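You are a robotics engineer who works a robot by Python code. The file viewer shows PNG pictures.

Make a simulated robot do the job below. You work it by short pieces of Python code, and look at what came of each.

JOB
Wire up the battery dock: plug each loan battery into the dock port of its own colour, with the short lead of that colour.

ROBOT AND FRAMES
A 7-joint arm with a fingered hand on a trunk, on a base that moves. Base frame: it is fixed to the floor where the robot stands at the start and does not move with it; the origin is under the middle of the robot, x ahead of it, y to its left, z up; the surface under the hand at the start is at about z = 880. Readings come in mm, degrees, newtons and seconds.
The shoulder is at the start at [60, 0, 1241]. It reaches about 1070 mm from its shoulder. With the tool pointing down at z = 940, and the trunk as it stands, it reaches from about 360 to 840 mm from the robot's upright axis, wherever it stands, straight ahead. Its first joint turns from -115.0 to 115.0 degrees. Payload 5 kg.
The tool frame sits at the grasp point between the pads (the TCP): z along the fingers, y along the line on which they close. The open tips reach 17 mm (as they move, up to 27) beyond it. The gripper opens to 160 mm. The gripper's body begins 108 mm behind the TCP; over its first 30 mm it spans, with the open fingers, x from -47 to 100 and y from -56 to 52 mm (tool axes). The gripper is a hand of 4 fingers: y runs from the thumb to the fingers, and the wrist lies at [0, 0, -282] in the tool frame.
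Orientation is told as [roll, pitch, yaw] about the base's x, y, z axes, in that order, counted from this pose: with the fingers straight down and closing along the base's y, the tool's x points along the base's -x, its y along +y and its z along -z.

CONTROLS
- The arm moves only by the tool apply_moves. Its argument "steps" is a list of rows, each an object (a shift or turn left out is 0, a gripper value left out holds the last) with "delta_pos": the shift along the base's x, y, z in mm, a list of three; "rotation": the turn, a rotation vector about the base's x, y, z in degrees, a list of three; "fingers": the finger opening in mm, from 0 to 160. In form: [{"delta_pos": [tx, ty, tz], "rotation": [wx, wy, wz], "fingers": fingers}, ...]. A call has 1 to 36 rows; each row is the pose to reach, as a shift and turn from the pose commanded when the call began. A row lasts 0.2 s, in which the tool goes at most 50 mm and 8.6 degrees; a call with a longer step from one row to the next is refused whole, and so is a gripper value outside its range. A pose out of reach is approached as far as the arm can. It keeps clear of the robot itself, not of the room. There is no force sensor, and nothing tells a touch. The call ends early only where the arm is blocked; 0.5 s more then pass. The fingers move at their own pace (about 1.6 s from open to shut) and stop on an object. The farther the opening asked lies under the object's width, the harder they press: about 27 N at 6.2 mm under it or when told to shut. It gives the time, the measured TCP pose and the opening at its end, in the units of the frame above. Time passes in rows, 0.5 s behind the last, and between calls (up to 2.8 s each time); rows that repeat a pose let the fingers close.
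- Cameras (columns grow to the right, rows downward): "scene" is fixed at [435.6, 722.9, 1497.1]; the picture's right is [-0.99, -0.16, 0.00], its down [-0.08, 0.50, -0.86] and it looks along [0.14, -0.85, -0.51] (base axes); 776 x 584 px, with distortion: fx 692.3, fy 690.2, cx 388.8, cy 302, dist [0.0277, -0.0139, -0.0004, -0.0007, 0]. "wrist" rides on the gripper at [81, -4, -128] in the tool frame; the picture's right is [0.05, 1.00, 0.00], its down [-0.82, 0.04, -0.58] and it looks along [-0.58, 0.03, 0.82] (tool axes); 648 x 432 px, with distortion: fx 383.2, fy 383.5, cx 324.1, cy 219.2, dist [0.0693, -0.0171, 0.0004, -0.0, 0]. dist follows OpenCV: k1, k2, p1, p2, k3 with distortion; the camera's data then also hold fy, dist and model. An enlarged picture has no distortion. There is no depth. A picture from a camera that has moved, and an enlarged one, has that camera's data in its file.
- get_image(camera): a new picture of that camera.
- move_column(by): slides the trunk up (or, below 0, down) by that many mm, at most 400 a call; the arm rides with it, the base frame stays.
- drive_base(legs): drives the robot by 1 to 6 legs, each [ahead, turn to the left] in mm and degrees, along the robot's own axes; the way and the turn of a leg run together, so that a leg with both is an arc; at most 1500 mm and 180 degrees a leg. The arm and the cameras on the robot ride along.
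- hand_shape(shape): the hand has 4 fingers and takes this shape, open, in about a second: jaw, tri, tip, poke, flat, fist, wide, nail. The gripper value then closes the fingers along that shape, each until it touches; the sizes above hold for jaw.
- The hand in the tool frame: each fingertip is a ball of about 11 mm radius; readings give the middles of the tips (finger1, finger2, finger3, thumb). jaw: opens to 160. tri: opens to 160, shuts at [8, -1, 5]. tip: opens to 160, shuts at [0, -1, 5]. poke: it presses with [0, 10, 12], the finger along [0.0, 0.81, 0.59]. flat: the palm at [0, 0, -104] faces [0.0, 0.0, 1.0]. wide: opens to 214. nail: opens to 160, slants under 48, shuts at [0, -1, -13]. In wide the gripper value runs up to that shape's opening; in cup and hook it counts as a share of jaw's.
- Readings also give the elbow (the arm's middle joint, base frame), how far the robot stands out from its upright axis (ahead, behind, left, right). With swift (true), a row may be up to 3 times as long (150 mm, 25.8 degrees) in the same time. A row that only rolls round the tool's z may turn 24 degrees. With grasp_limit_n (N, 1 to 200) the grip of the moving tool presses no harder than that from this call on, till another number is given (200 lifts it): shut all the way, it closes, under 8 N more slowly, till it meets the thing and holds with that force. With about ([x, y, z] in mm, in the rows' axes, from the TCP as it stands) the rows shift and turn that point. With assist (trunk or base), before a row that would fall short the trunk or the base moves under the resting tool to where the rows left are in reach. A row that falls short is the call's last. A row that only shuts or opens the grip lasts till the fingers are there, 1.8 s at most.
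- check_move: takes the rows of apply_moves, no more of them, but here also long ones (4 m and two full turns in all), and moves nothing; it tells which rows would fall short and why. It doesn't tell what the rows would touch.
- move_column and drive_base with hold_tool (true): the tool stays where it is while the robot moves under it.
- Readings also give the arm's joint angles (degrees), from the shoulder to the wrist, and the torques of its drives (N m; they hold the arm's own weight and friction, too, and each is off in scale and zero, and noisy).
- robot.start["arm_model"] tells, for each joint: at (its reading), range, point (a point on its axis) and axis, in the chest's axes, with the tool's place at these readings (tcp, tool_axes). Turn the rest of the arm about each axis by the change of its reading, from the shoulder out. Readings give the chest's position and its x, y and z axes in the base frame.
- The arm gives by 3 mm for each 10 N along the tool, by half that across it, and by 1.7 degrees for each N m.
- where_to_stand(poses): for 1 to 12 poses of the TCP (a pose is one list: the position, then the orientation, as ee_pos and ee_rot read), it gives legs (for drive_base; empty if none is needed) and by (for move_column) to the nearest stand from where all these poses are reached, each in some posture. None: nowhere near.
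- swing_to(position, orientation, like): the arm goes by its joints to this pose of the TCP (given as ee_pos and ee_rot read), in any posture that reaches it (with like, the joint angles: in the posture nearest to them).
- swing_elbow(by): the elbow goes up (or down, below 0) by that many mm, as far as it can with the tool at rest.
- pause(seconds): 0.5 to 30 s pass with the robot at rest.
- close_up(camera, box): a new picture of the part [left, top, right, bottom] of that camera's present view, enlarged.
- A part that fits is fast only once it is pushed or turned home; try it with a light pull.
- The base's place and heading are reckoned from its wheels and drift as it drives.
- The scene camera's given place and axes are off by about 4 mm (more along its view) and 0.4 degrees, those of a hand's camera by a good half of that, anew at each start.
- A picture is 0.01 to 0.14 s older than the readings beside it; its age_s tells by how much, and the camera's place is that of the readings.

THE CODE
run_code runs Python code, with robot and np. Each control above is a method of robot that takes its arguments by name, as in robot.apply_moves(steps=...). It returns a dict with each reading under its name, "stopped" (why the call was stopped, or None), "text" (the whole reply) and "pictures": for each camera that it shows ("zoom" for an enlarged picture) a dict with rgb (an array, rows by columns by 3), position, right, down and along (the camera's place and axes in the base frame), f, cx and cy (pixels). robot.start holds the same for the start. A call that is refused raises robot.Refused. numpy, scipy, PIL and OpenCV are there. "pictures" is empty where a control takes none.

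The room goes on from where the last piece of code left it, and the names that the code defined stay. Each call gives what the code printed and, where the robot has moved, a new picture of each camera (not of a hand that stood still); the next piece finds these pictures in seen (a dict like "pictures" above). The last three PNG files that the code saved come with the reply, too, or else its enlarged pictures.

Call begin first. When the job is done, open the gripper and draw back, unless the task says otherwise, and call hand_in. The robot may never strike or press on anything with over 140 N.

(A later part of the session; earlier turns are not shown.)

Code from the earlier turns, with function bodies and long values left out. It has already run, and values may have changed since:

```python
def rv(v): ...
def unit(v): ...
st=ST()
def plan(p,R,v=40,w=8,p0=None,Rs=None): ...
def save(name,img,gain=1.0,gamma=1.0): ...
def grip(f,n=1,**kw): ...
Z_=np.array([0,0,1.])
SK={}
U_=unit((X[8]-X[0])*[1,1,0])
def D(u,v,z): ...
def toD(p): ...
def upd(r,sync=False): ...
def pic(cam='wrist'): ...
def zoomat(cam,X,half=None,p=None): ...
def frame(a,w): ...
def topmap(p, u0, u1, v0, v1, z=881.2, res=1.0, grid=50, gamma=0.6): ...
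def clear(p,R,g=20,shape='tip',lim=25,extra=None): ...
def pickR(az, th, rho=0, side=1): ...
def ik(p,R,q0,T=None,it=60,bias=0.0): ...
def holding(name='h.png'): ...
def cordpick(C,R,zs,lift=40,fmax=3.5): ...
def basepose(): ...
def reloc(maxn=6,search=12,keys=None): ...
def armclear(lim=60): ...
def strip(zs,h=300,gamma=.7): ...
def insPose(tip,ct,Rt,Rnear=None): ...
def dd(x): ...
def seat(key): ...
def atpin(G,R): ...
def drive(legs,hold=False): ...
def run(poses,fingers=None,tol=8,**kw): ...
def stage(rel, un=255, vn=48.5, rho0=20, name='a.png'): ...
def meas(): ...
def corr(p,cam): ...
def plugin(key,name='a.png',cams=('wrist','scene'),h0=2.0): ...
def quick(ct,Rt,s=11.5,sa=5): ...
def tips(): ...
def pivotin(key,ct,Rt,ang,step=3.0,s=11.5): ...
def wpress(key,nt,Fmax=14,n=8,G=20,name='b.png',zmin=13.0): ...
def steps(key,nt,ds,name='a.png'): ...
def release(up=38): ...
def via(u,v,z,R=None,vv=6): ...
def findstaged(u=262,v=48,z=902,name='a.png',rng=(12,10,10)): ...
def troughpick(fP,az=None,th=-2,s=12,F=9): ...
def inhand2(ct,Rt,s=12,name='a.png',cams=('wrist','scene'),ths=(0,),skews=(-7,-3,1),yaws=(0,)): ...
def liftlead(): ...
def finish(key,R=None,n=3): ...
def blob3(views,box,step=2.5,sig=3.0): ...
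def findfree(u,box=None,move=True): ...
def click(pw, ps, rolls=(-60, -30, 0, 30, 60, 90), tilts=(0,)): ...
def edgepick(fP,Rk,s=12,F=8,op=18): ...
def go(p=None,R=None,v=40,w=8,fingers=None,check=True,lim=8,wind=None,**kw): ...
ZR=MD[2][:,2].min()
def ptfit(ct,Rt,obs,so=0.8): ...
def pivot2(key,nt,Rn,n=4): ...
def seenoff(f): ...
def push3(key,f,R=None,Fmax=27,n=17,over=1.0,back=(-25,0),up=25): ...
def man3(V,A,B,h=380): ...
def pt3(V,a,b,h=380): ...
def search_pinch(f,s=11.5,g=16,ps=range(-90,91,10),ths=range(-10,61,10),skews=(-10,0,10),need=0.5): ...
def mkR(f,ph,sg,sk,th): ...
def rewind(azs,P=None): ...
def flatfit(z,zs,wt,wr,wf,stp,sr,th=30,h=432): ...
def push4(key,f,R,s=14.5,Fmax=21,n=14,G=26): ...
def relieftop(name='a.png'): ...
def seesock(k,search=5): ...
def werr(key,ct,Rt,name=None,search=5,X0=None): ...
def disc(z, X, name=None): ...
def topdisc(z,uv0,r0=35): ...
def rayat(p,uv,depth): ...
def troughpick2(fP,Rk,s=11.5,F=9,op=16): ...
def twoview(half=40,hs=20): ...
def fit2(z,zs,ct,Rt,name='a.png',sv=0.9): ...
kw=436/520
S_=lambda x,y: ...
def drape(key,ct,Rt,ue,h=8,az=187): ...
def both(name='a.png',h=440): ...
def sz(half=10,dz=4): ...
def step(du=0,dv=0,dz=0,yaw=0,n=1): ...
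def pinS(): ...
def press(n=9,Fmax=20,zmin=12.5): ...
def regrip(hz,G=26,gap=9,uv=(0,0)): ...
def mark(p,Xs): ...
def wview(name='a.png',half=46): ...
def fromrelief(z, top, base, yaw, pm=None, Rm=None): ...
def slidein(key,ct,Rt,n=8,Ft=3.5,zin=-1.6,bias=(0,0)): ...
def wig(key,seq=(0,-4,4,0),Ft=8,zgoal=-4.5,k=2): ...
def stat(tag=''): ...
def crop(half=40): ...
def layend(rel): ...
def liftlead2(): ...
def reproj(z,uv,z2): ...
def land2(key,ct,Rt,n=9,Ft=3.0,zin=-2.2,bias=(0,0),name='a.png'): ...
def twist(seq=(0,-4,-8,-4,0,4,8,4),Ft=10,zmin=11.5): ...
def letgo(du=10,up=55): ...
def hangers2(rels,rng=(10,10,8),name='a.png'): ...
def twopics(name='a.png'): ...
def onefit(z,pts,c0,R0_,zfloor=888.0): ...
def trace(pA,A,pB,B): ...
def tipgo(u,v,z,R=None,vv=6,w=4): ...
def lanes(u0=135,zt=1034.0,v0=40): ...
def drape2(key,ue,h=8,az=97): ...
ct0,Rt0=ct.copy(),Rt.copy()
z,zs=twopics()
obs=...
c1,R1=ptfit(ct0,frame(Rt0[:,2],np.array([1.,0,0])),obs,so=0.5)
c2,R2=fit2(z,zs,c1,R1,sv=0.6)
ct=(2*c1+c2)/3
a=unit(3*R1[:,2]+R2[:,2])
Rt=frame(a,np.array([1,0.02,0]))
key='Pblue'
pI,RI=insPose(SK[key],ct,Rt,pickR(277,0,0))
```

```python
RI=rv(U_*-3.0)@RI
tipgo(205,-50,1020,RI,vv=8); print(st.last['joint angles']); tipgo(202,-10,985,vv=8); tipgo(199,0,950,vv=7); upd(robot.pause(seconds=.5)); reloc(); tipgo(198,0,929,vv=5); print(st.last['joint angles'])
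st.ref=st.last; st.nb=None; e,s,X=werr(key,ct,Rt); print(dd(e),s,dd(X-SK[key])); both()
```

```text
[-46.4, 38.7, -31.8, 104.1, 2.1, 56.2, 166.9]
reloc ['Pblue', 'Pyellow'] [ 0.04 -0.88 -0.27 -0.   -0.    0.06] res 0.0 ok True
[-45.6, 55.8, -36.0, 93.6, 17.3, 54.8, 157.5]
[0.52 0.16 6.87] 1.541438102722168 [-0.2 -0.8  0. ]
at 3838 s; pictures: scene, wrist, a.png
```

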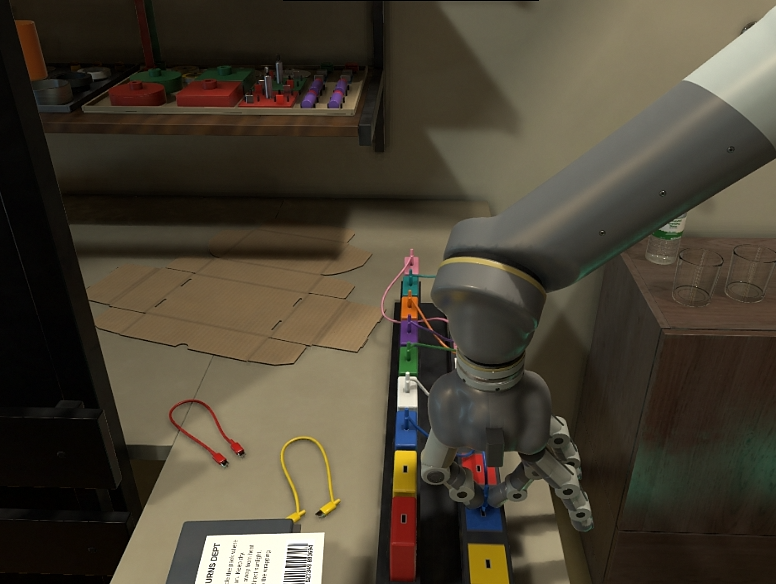

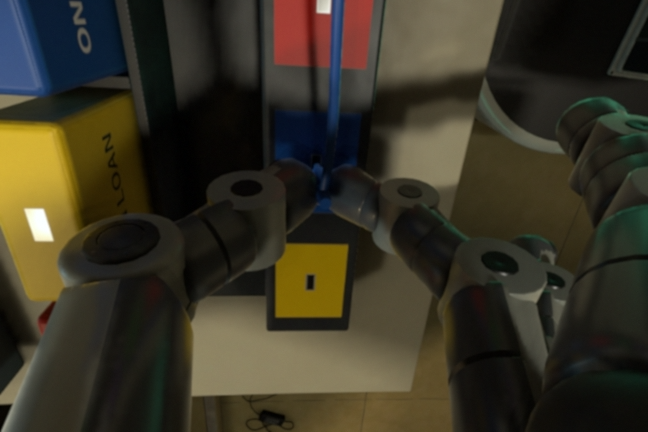

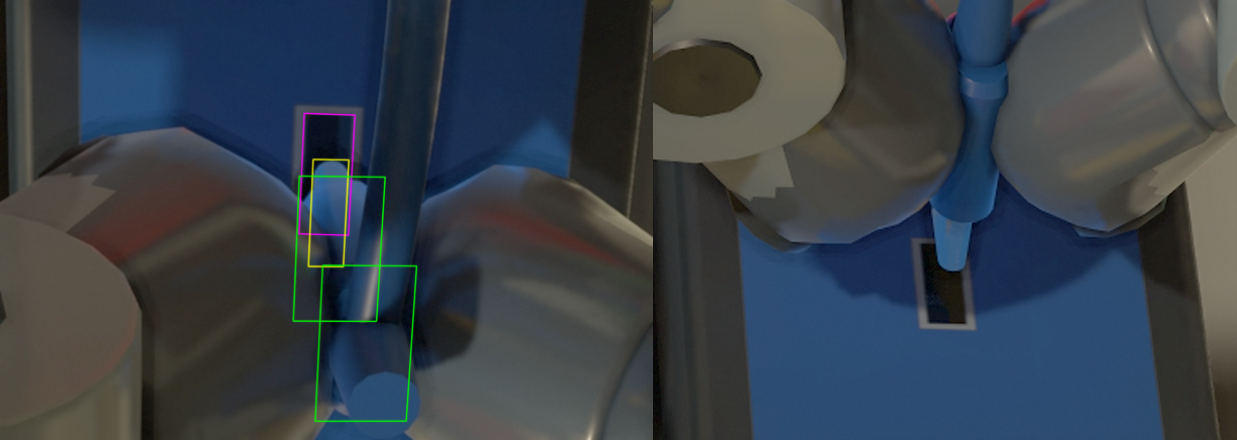

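```python
ims=[]
step(-0.4,-0.1,-3,n=2); ims.append(sz()); step(0,0,-2.2,n=2); ims.append(sz())
e,s,X=werr(key,ct,Rt); print(dd(e),s,dd(X-SK[key])); save('a.png',strip([dict(rgb=st.ov)]+[dict(rgb=i) for i in ims],520))
```

```text
tip-S [-0.8  0.3  3.4] F [ 0.3 -1.6  2.6] 3.4
  tip-S [-0.3 -0.6  1.2] F [ 0.4 -1.4  2.4] 3.4
[-0.08 -0.29  1.22] 1.1368063688278198 [-0.2 -0.3  0. ]
at 3840 s; pictures: scene, wrist, a.png
```

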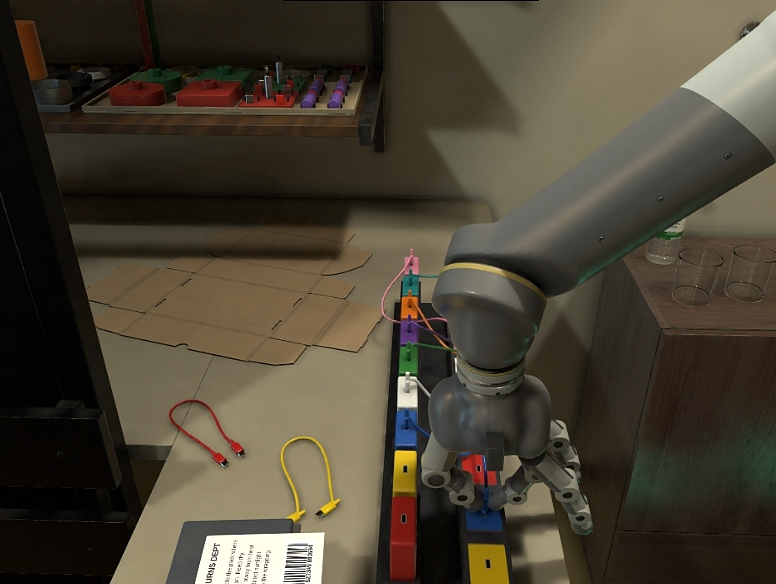

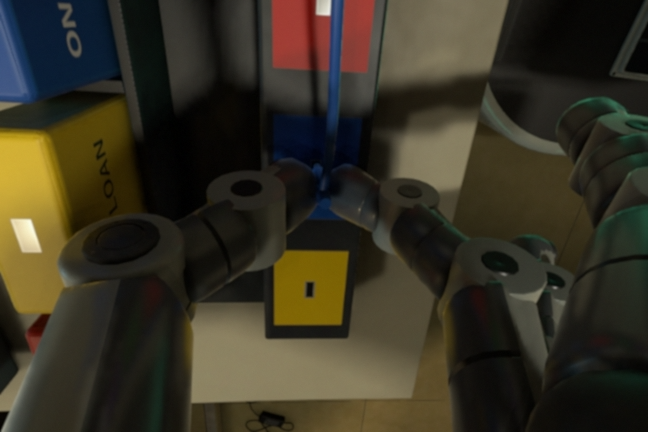

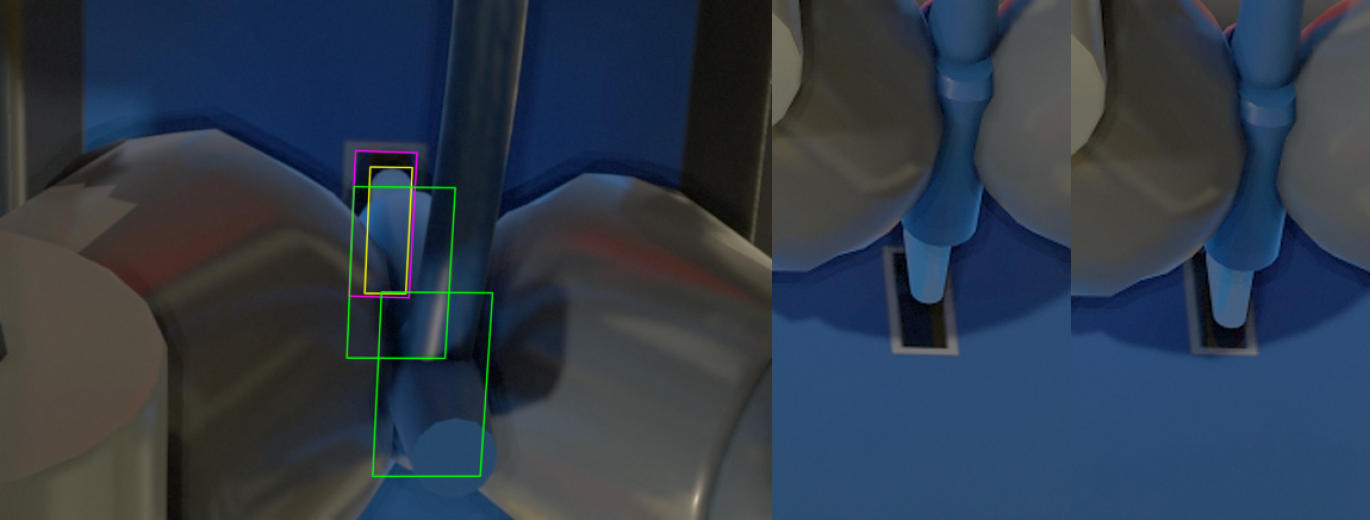

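```python
step(0.1,0.35,-1.0,n=2); im=sz()[:,60:280]; grip(0,1,grasp_limit_n=20); st.ref=st.last; ims=press(Fmax=14,zmin=13.5); save('a.png',np.hstack([im]+ims),gamma=.8)
```

```text
tip-S [-2.1 -0.4  1.6] F [ 0.3 -0.7  1.7] 3.4
  pinch-S [ 0.8 -0.2 17.4] F [-0.8 -0.2  1.6] 2.4
  pinch-S [ 0.9  0.2 16.9] F [-0.7 -1.7  2.9] 2.4
  pinch-S [ 0.6  0.7 15.8] F [-1.  -0.4  2.4] 2.4
  pinch-S [ 1.  -0.1 15.7] F [-0.3 -0.5  3.5] 2.4
  pinch-S [ 0.9  0.4 14.1] F [-0.4 -1.7  7.7] 2.4
  pinch-S [ 0.5  0.3 14.1] F [-0.   0.9  6.4] 2.4
  pinch-S [ 0.6  0.8 13.8] F [-0.6 -1.7 12.3] 2.8
  pinch-S [ 1.  -0.1 13.7] F [-2.2 -1.7 13.9] 2.9
  pinch-S [ 0.9  0.1 13.5] F [-1.1  0.3 15. ] 3.1
at 3845 s; pictures: scene, wrist
```

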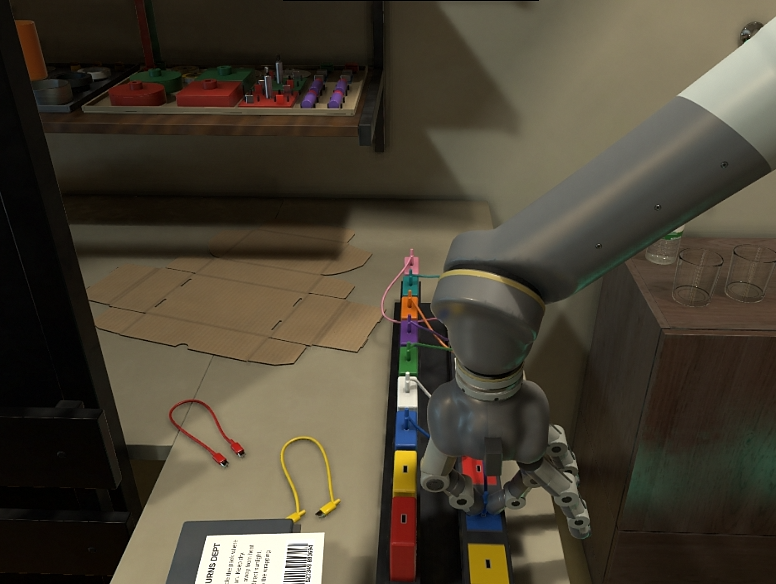

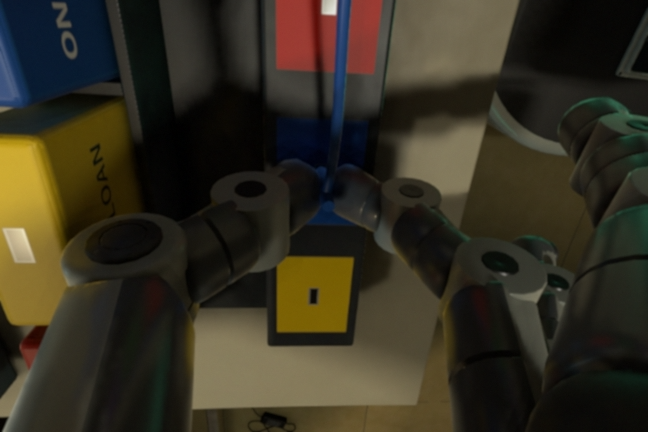

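```python
save('a.png',np.hstack([im]+ims[::2]+[sz()[:,60:280]]),gamma=.8)
```

```text
at 3845 s; pictures: a.png
```

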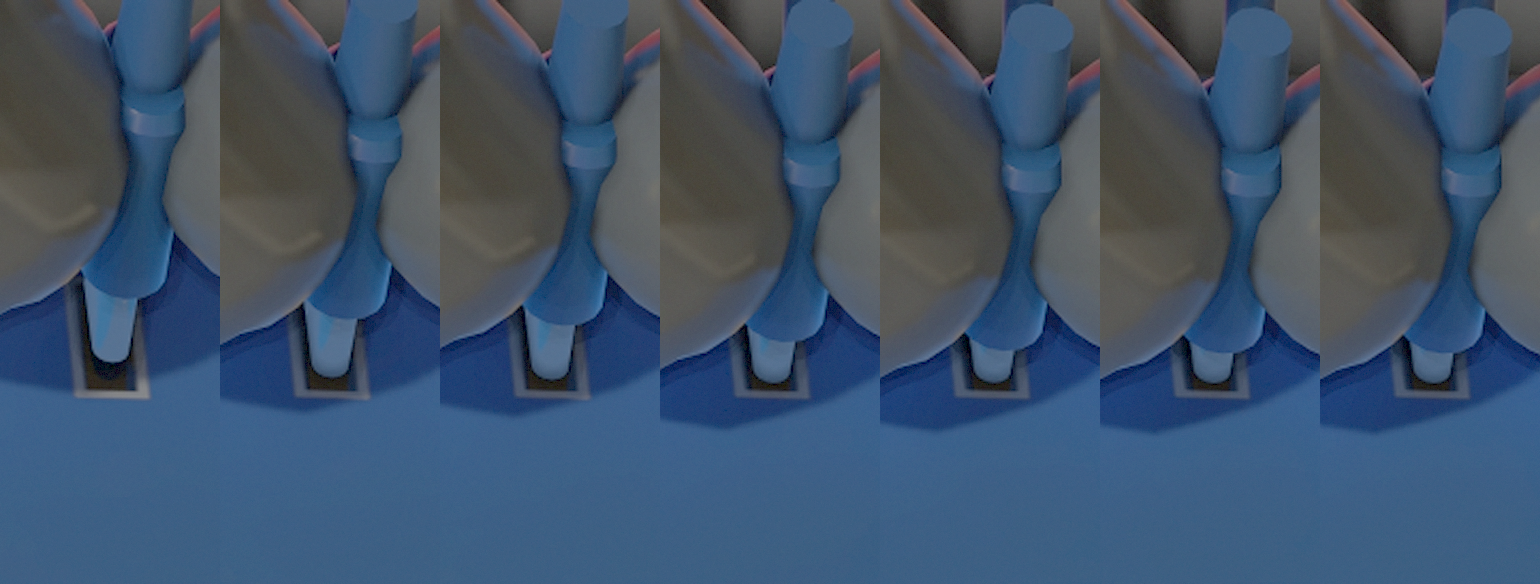

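```python
im0=regrip(21.3,uv=(0,0.3),G=27,gap=7); ims=press(n=16,Fmax=24,zmin=14); save('a.png',np.hstack([im0]+ims[::2][:6]+[ims[-1]]),gamma=.8)
```

```text
regrip at [ 0.5 -0.7 20.7]
  pinch-S [-0.2  0.9 20.5] F [ 0.7 -1.1  4.1] 0.7
  pinch-S [-0.2  1.  20.2] F [ 0.4 -0.9  6.6] 0.7
  pinch-S [ 0.7 -0.2 19.3] F [-0.2 -0.6  6.8] 0.7
  pinch-S [ 0.6 -0.6 19.1] F [-0.3  1.6  6.7] 0.7
  pinch-S [ 0.6  0.1 19.4] F [-0.2  0.8 10.6] 1.0
  pinch-S [ 0.7  0.7 18.4] F [ 0.1 -0.7 13.2] 1.1
  pinch-S [ 0.1  1.  17.9] F [-0.4 -0.9 14.9] 1.2
  pinch-S [ 0.6  0.9 14.6] F [-0.2  1.2 11. ] 1.2
  pinch-S [-0.2  1.8 14.9] F [ 0.5  0.1 11.9] 1.2
  pinch-S [ 0.1  1.7 14.6] F [-1.   0.3 15.7] 1.3
  pinch-S [-0.5  2.3 14.3] F [ 1.   0.6 17.7] 1.4
  pinch-S [-0.4  1.8 13.7] F [-1.3 -1.5 20.6] 1.6
at 3856 s; pictures: scene, wrist, a.png
```

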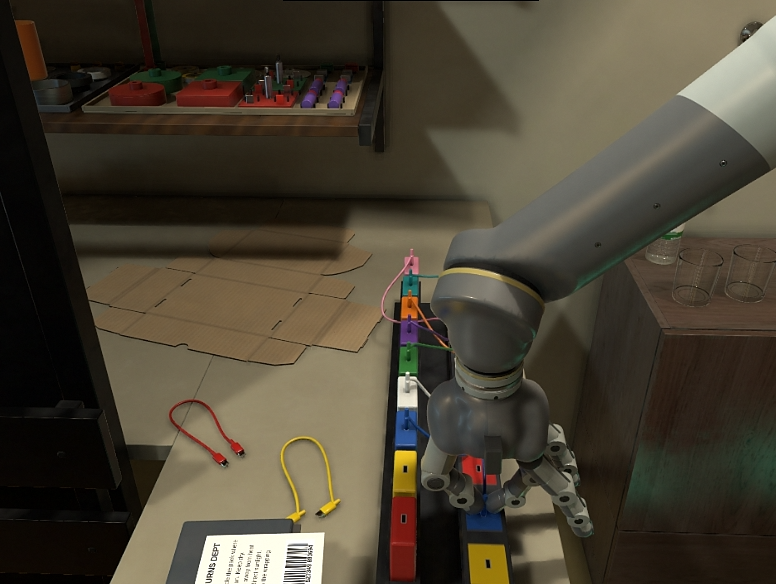

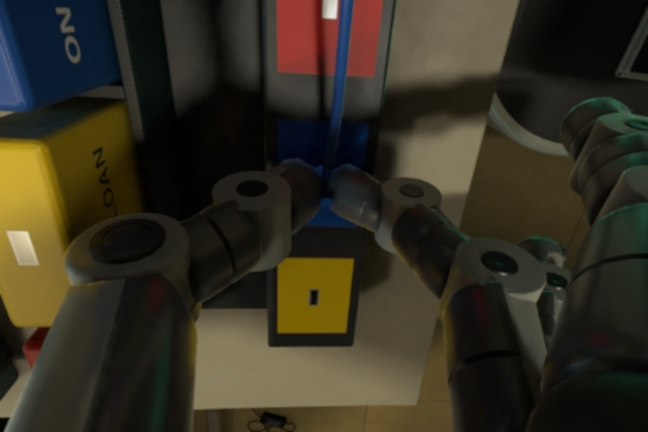

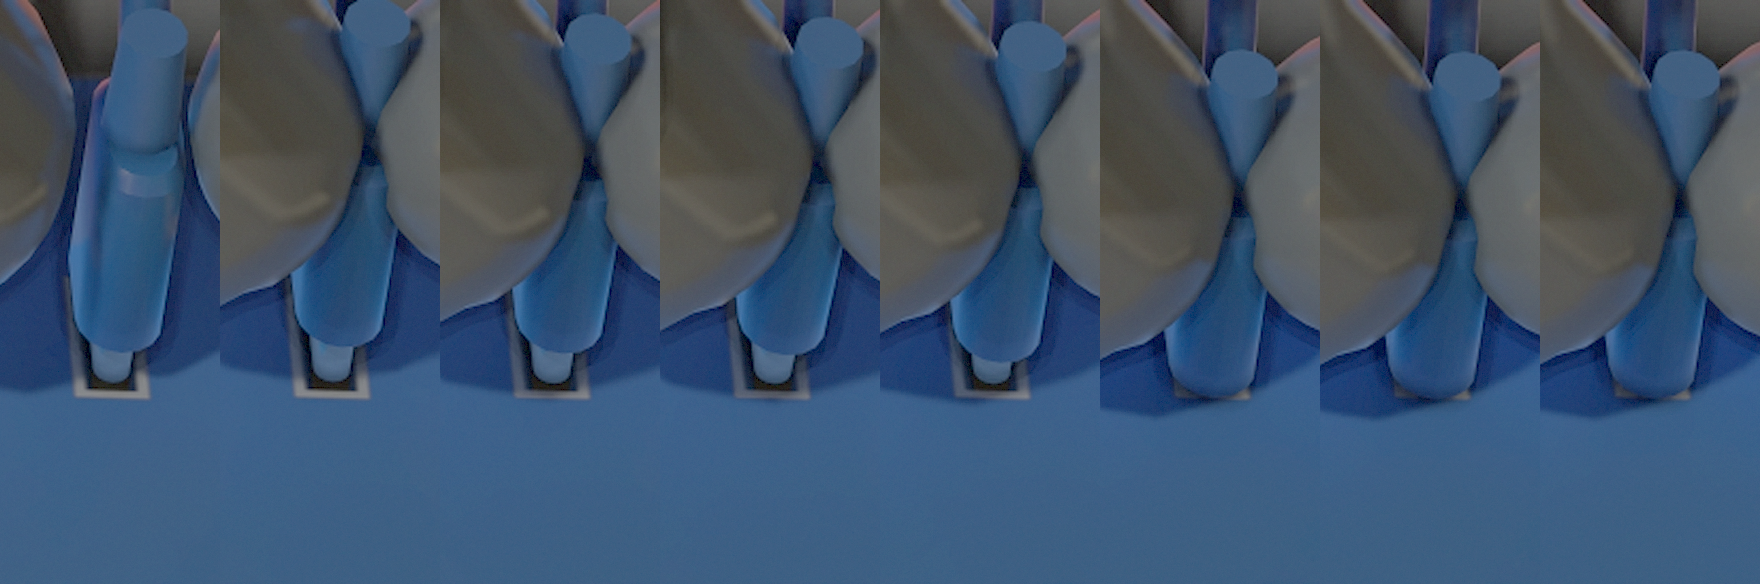

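```python
def letgo2(du=16):
    e=meas()[0]-st.p; run([(st.p+Z_*min(max(e[2],0),10)+Z_*1.5,st.R)],tol=20); grip(10,1)
    run(plan(st.p+U_*du+Z_*10,st.R,v=4),tol=20); run(plan(st.p+U_*du+Z_*25,st.R,v=6),tol=20); run(plan(st.p+Z_*25,st.R,v=8),tol=20)
letgo2(); f=plugin(key); seat(key); rewind([277,7,97],P=D(200,-90,1170)); save('b.png',zoomat('scene',D(160,20,950),100)['rgb'],gamma=.7)
```

```text
Pblue showing -1.1 lean u,v [-2.4 -0.1] rear [-1.01 -0.12 15.35] score 0.68
[-30.5, 15.9, -13.4, 111.5, -12.0, 62.1, -7.4] [ 138.7  -424.94 1656.3 ]
at 3871 s; pictures: scene, wrist, a.png, b.png
```

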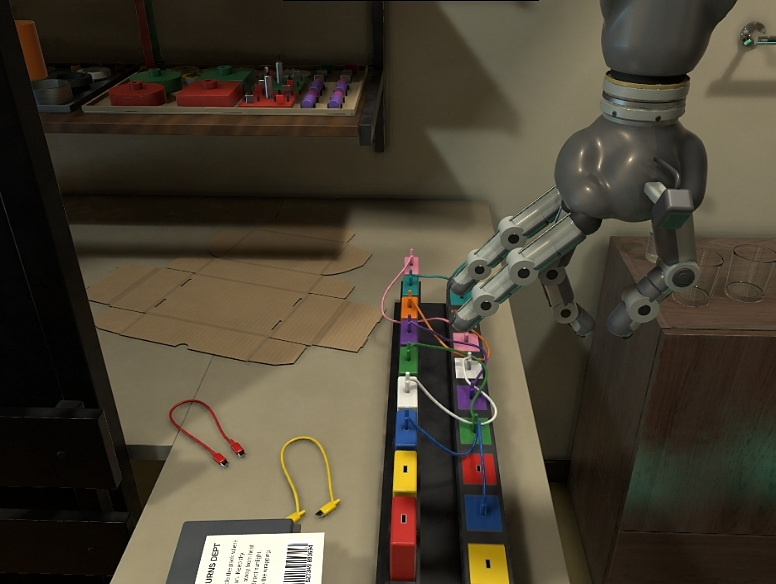

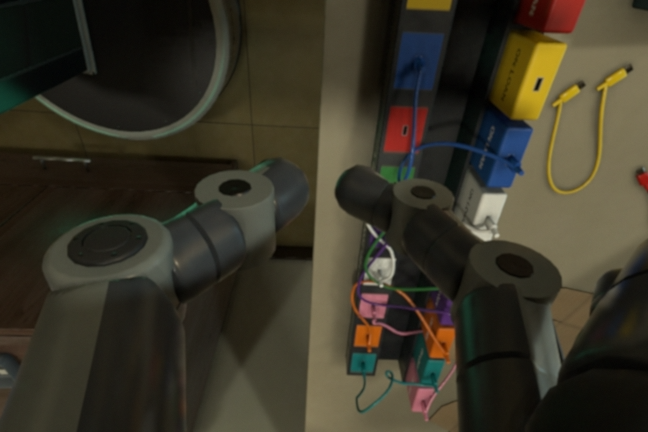

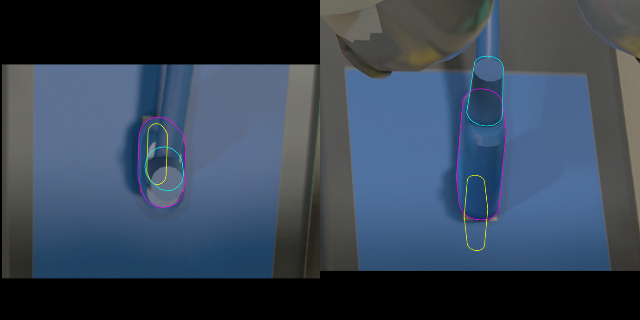

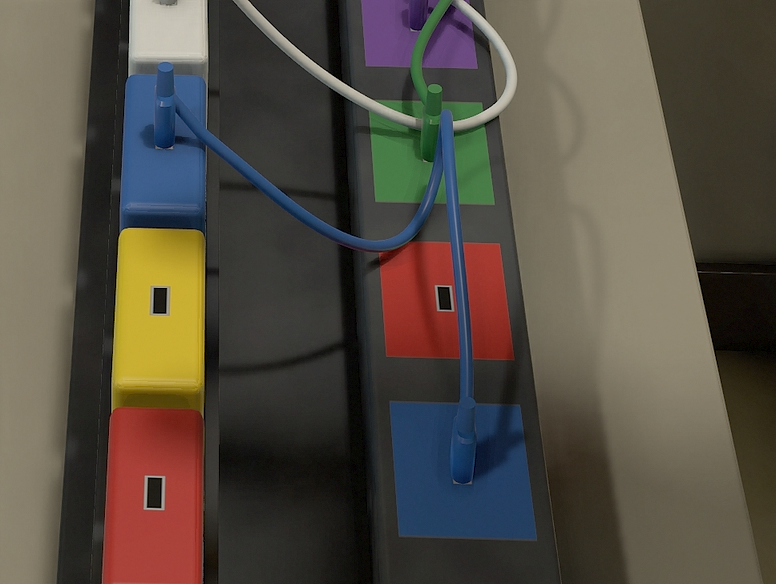

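```python
st.col='yellow'; st.keep=None; upd(robot.hand_shape(shape='nail')); grip(14,1)
go(D(170,20,1170),pickR(110,0,10),v=20); r=drive([[180,0]],hold=True); st.p,st.R=meas(); go(D(190,30,1160),pickR(110,0,10),v=15); upd(robot.pause(seconds=0.5)); reloc(search=18); reloc(); print(basepose())
R_=pickR(187,0,9); go(D(80,200,1120),pickR(150,0,9),v=20); go(D(50,225,1060),R_,v=15); go(D(48,228,990),v=12); upd(robot.pause(seconds=0.5)); armclear()
zw=pic('wrist'); zs_=zoomat('scene',D(110,220,883),70); save('a.png',np.hstack([topmap(zw,10,230,150,300,z=883.2,res=0.35,grid=20),topmap(zs_,10,230,150,300,z=883.2,res=0.35,grid=20)]))
```

```text
drive None base (u,v),heading (array([  75.95, -426.35]), np.float64(-4.658285774883639)) tool [ 170.82   25.66 1171.67] err [5.52 1.51 1.67]
reloc: too few ['Pred', 'Byellow']
reloc: too few ['Pred', 'Byellow']
(array([  75.97, -426.55]), np.float64(-4.658285774883639))
clear [] elbow [  18.44  -68.63 1531.1 ]
at 3889 s; pictures: scene, wrist, a.png
```

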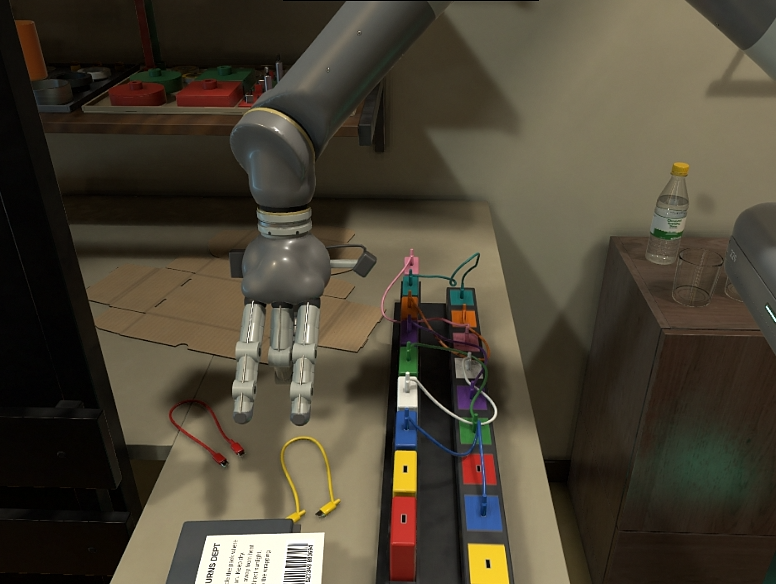

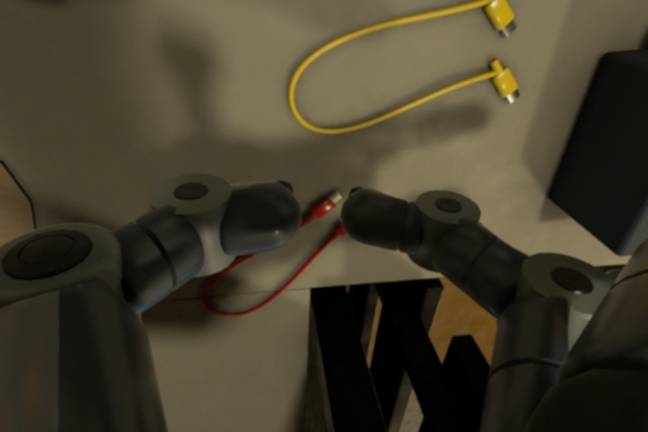

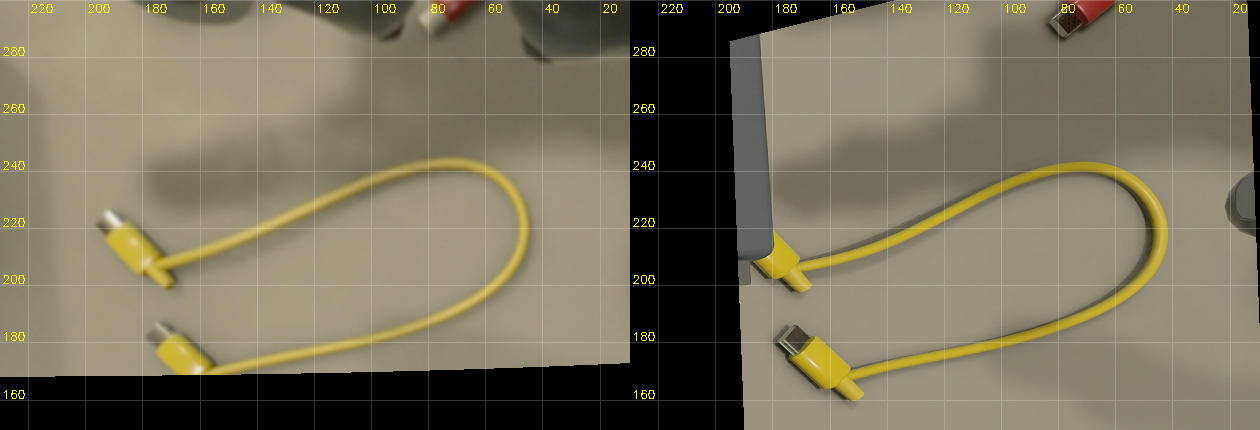

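```python
R_=pickR(203,0,9); go(D(48,232,925),R_,v=10,w=5); upd(robot.pause(seconds=0.5)); zw=zoomat('wrist',D(55,225,883),130); save('a.png',topmap(zw,20,110,180,260,z=883.2,res=0.2,grid=10)); armclear(); print(st.last['joint angles'])
```

```text
clear [(41.7, 'thumb', 'table'), (47.3, 'finger', 'table')] elbow [   4.12  -36.05 1480.5 ]
[7.6, 55.8, 9.5, 85.5, -12.5, 49.7, -126.4]
at 3891 s; pictures: scene, wrist, a.png
```

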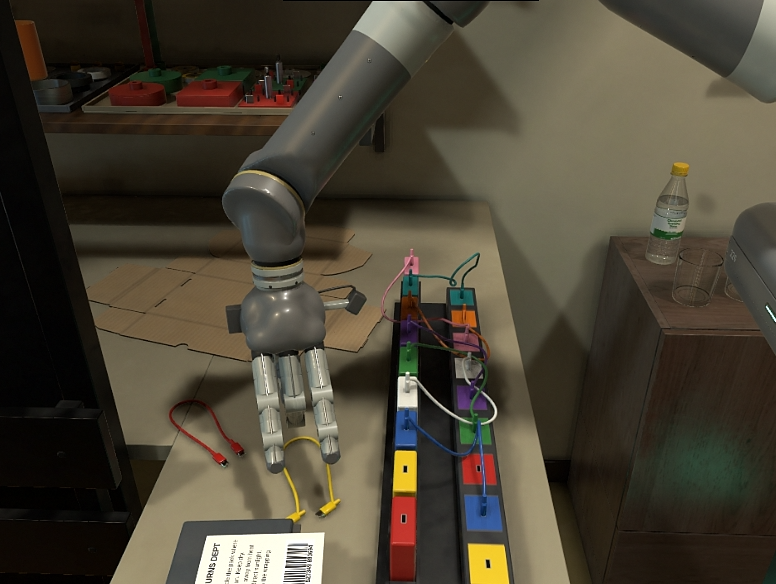

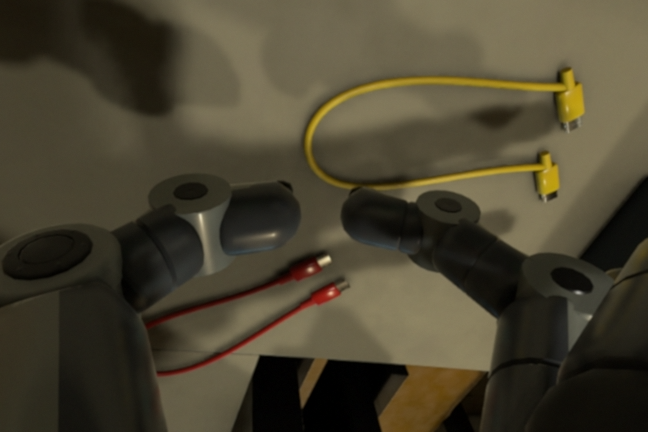

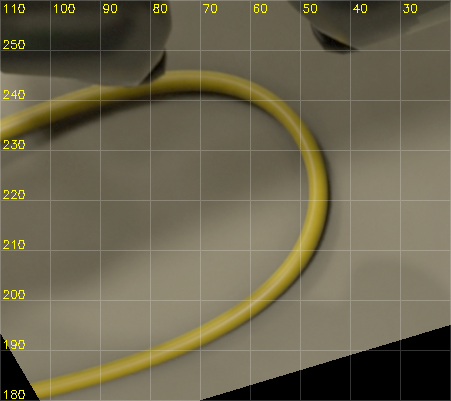

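```python
s=cordpick(D(47.3,227.5,881.2),R_,881.2,lift=25,fmax=5)
if s>0.8:
    for P_ in ((47,205,950),(38,190,990),(20,188,1015),(-5,188,1035),(-20,188,1070)): go(D(*P_),pickR(192,0,9),v=8,w=3)
    go(D(0,185,1130),v=12); upd(robot.pause(seconds=1.5)); holding(); armclear()
```

```text
touch True [ 1.07 -0.92  1.33]
0.1 [[29.4, 124.6, -15.3], [0.5, 6.8, -9.0], [-29.9, 125.2, -15.4], [0.7, -11.2, -14.2]]
cord above tips 1.0
cord above tips 1.0
clear [] elbow [   3.7  -146.44 1605.9 ]
at 3913 s; pictures: scene, wrist, h.png
```

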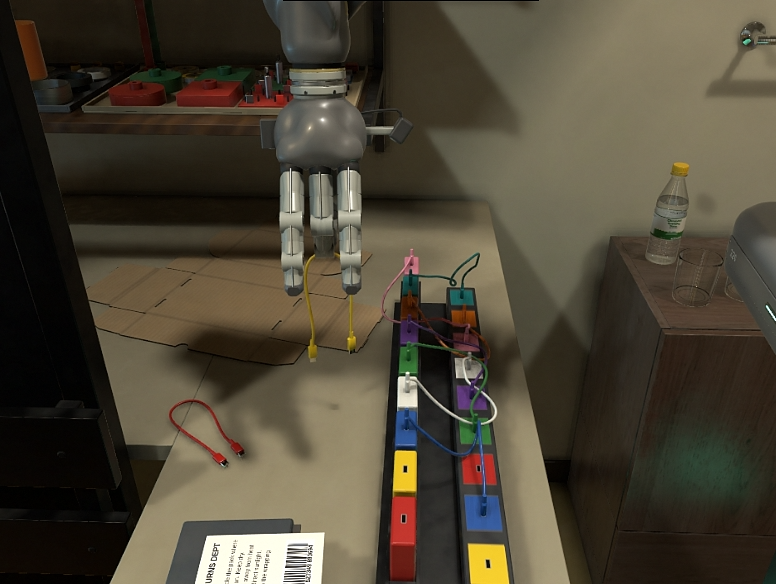

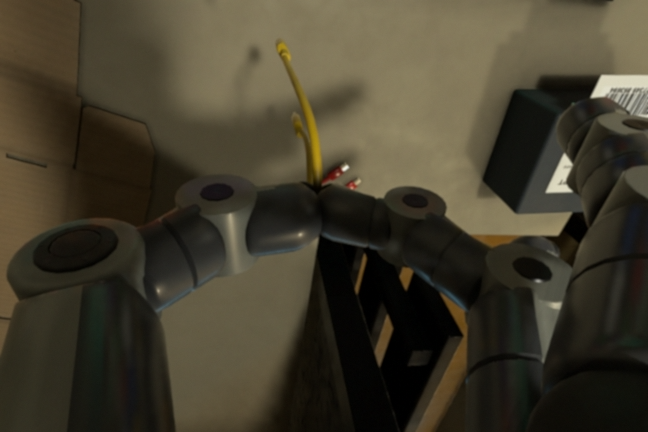

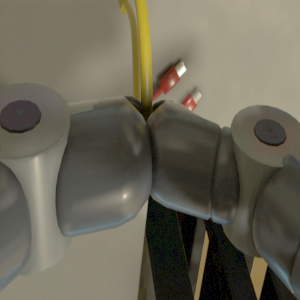

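```python
go(D(40,170,1215),pickR(170,0,10),v=14,w=5); go(D(200,60,1215),pickR(115,0,15),v=14,w=5)
r=drive([[-180,0]],hold=True); st.p,st.R=meas(); go(D(235,48,1185),pickR(97,0,20),v=12,w=4); upd(robot.pause(seconds=1)); go(D(240,48,1115),v=12); upd(robot.pause(seconds=2)); reloc(search=18); reloc(); print(basepose())
hs=hangers2([(30,-3,-140),(-20,2,-140)],rng=(16,14,14))
```

```text
drive None base (u,v),heading (array([  97.56, -616.86]), np.float64(-5.158285774883639)) tool [ 198.37   59.05 1213.85] err [-0.75 -1.74 -1.15]
reloc ['Pyellow', 'Byellow', 'Bred'] [ 0.51 -1.39  0.06 -0.06 -0.02 -0.29] res 1.4 ok True
reloc ['Pyellow', 'Byellow', 'Bred'] [-0.02  0.01  0.08 -0.07 -0.02 -0.  ] res 1.5 ok True
(array([  99.53, -617.17]), np.float64(-5.452618279095857))
hanger rel [  28.79   -6.18 -135.37] w [ 0.37  0.93 -0.  ] score 0.71
hanger rel [ -23.26    3.04 -140.12] w [ 0.08  1.   -0.  ] score 0.61
at 3934 s; pictures: scene, wrist, a.png
```

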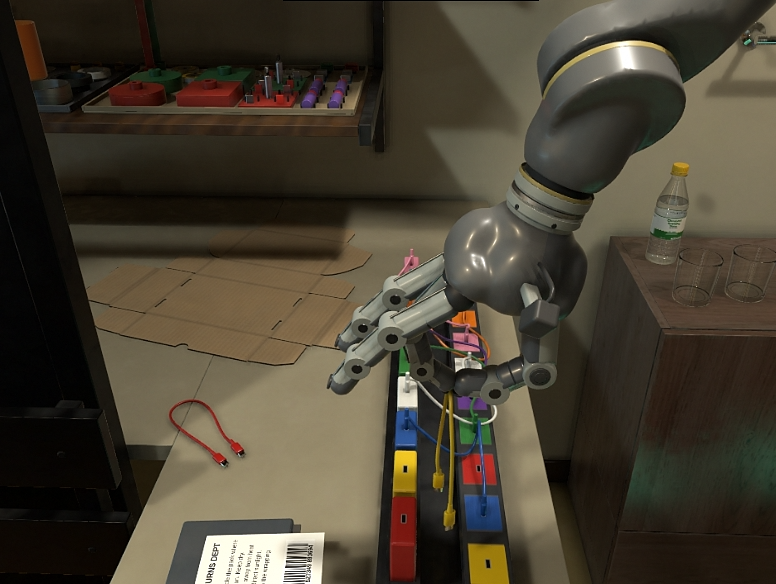

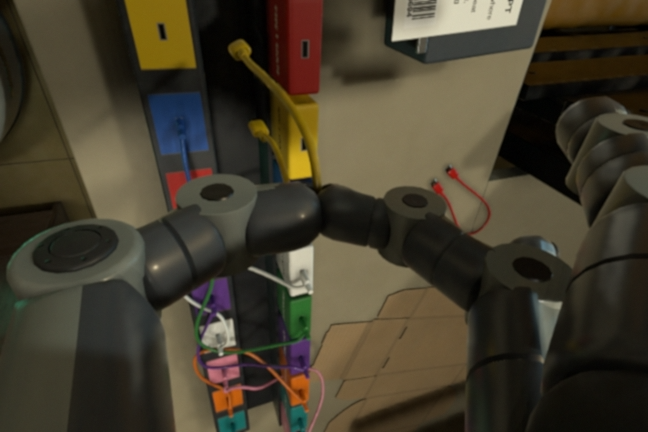

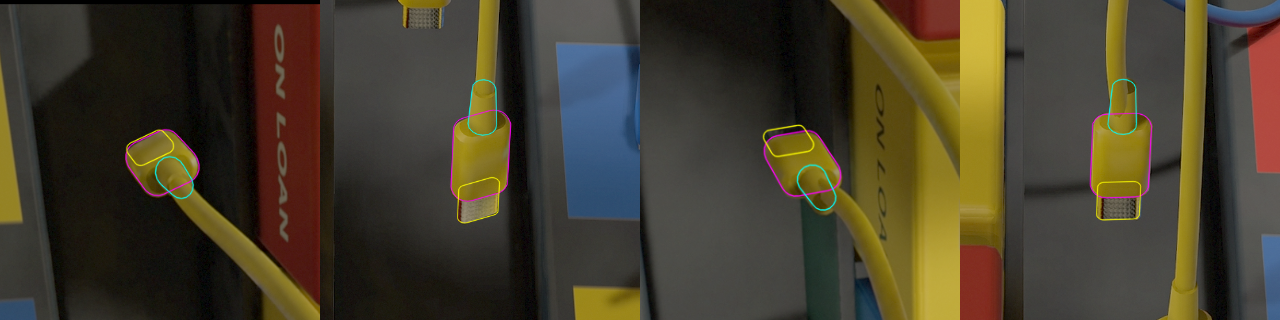

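```python
rel=toD(hs[1]['c'])-toD(meas()[0]); stage(rel,un=242,vn=49,name='b.png'); reloc(); fP=findstaged(u=240,v=46,rng=(18,10,10))
```

```text
reloc ['Pred', 'Pyellow', 'Bred'] [-0.07  0.87  0.7   0.01  0.    0.11] res 0.3 ok True
plug c [236.66  49.38 898.7 ] a [-0.01 -0.   -1.  ] w [ 0.01  1.   -0.  ] score 0.51 offs [-0.04  0.02  0.04]
at 3948 s; pictures: scene, wrist, b.png, a.png
```

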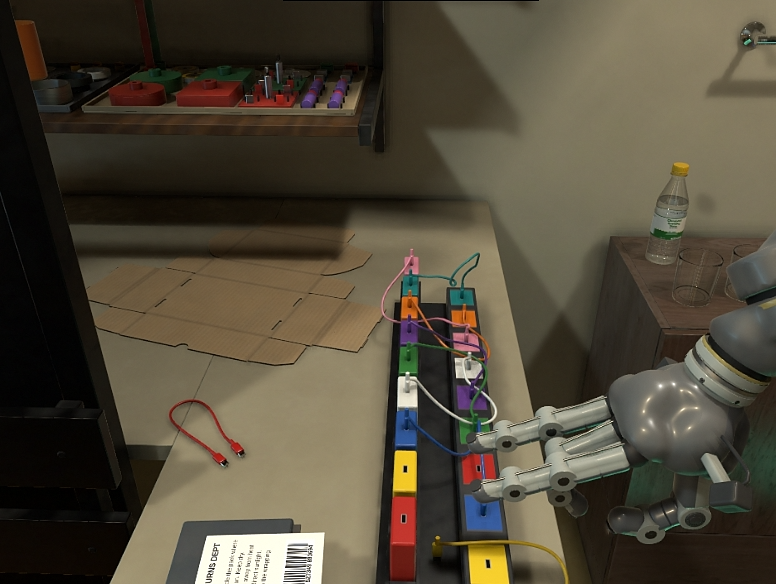

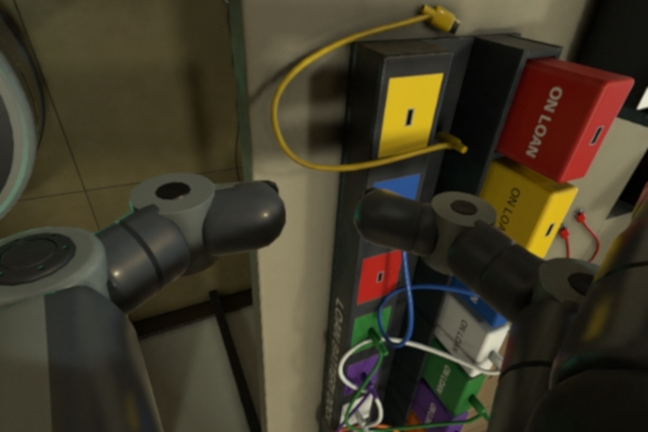

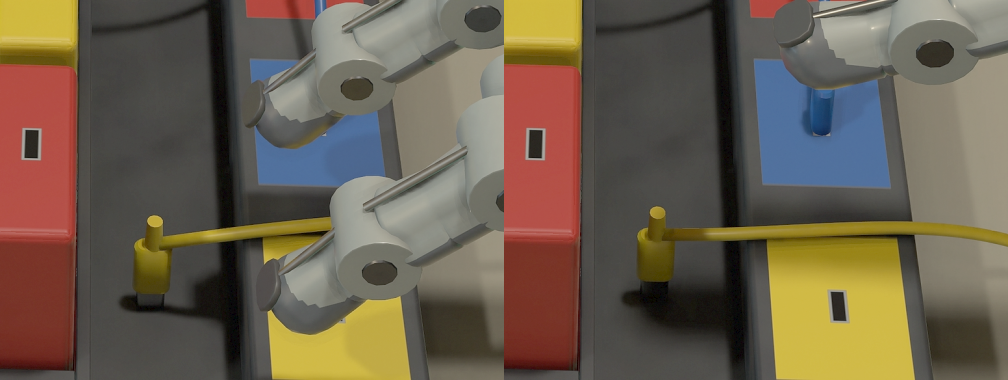

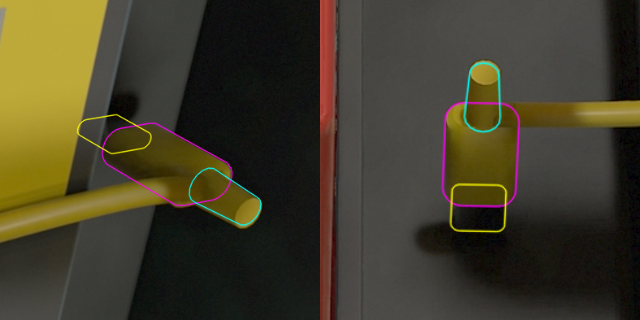

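```python
def bestpick(fP,s=11.3,azs=(184,187,190,193),ths=(-4,-8,-12,-15),rhos=(-3,0,3)):
    G=fP['c']-s*fP['R'][:,2]; out=[]
    for az in azs:
        for th in ths:
            for rho in rhos:
                Rk=pickR(az,th,rho); c=sorted(sum([clear(atpin(G+Z_*h,Rk),Rk,g,'tip',15) for g in (15,3) for h in (0,25,50)],[])); out.append((c[0][0],az,th,rho,c[0][1:]))
    out.sort(key=lambda o:-(min(o[0],5)-0.03*abs(o[2])-0.05*abs(o[3])))
    for o in out[:5]: print(o)
    return out[0]
o=bestpick(fP)
if o[0]>2.5: ct,Rt=troughpick2(fP,pickR(*o[1:4]),s=11.0,F=10,op=15); ct0,Rt0=ct.copy(),Rt.copy(); print(ct,Rt)
```

```text
(5.1, 184, -12, 0, ('outer', 'bats'))
(5.3, 184, -15, 0, ('finger', 'rack'))
(5.3, 184, -12, -3, ('finger', 'rack'))
(5.2, 184, -12, 3, ('outer', 'bats'))
(4.9, 187, -15, 0, ('thumb', 'rack'))
[(4.9, 'outer', 'bats'), (5.3, 'finger', 'rack'), (5.8, 'thumb', 'rack'), (6.6, 'thumb', 'dock')]
refit c [236.81  49.15 899.03] as seen now [236.52  48.61 898.93] a [ 0.01 -0.   -1.  ] w [ 0.08  1.   -0.  ] score 0.51
refit c [236.67  49.22 898.81] as seen now [235.84  48.3  898.28] a [ 0. -0. -1.] w [ 0.06  1.   -0.  ] score 0.52
  pinch error (tool) [1.3  0.3  8.91]
refit c [236.81  49.21 899.05] as seen now [236.27  49.48 899.59] a [ 0. -0. -1.] w [ 0.05  1.   -0.  ] score 0.53
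  pinch error (tool) [ 0.11  0.9  -0.4 ]
gap 3.7 [[29.7, 113.4, -5.1], [0.5, 12.5, 5.8], [-30.4, 112.7, -4.4], [-0.1, -12.9, 3.9]]
[ 2.43 -1.18 15.35] [[-0.97 -0.1   0.21]
 [ 0.1  -0.99  0.  ]
 [ 0.21  0.03  0.98]]
at 3964 s; pictures: scene, wrist, b.png
```

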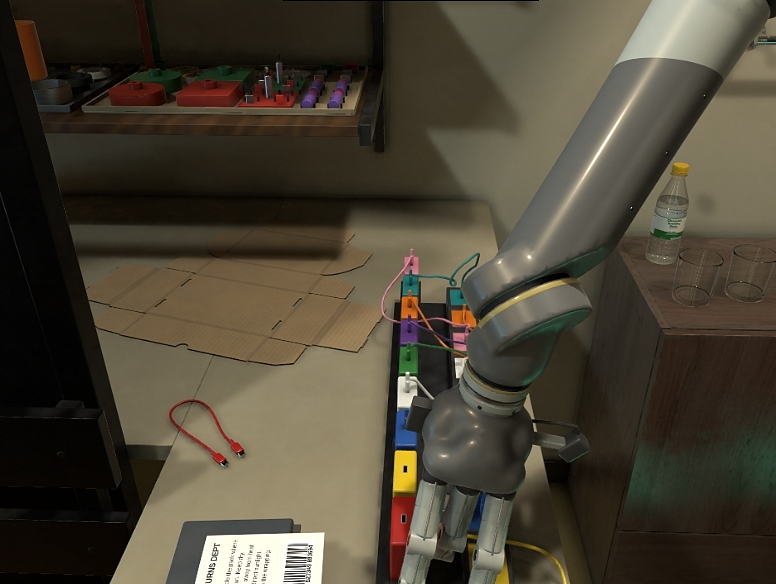

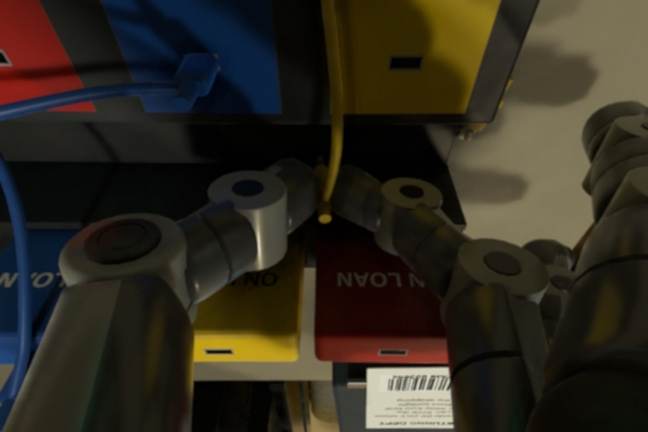

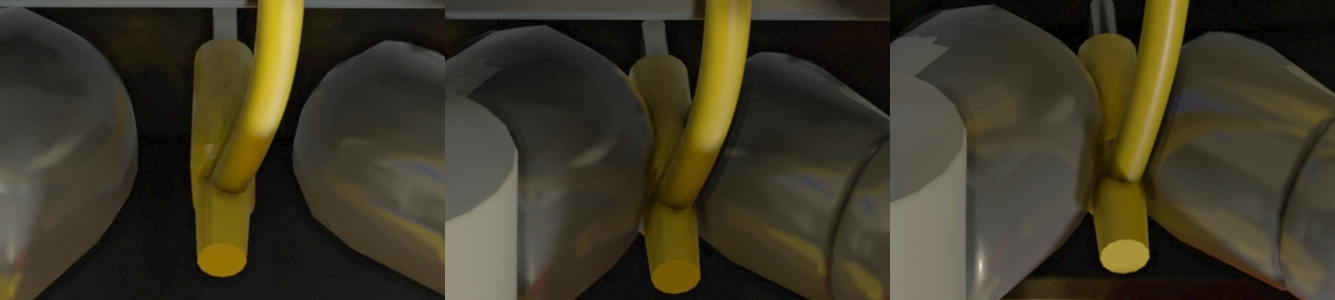

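```python
run(plan(st.p+Z_*75,st.R,v=10)); go(D(255,10,1050),v=10,check=False); go(D(285,15,1080),pickR(105,0,5),v=10,w=5)
for P_ in ((310,30,1100),(330,32,1118),(345,32,1135),(352,32,1160)): go(D(*P_),v=6)
go(D(330,10,1200),v=10); go(D(200,-40,1200),pickR(120,-4,3),v=12,w=4); upd(robot.pause(seconds=2.5)); print(st.last['finger_gap']); z,zs=twopics()
```

```text
3.7
at 3994 s; pictures: scene, wrist, a.png
```

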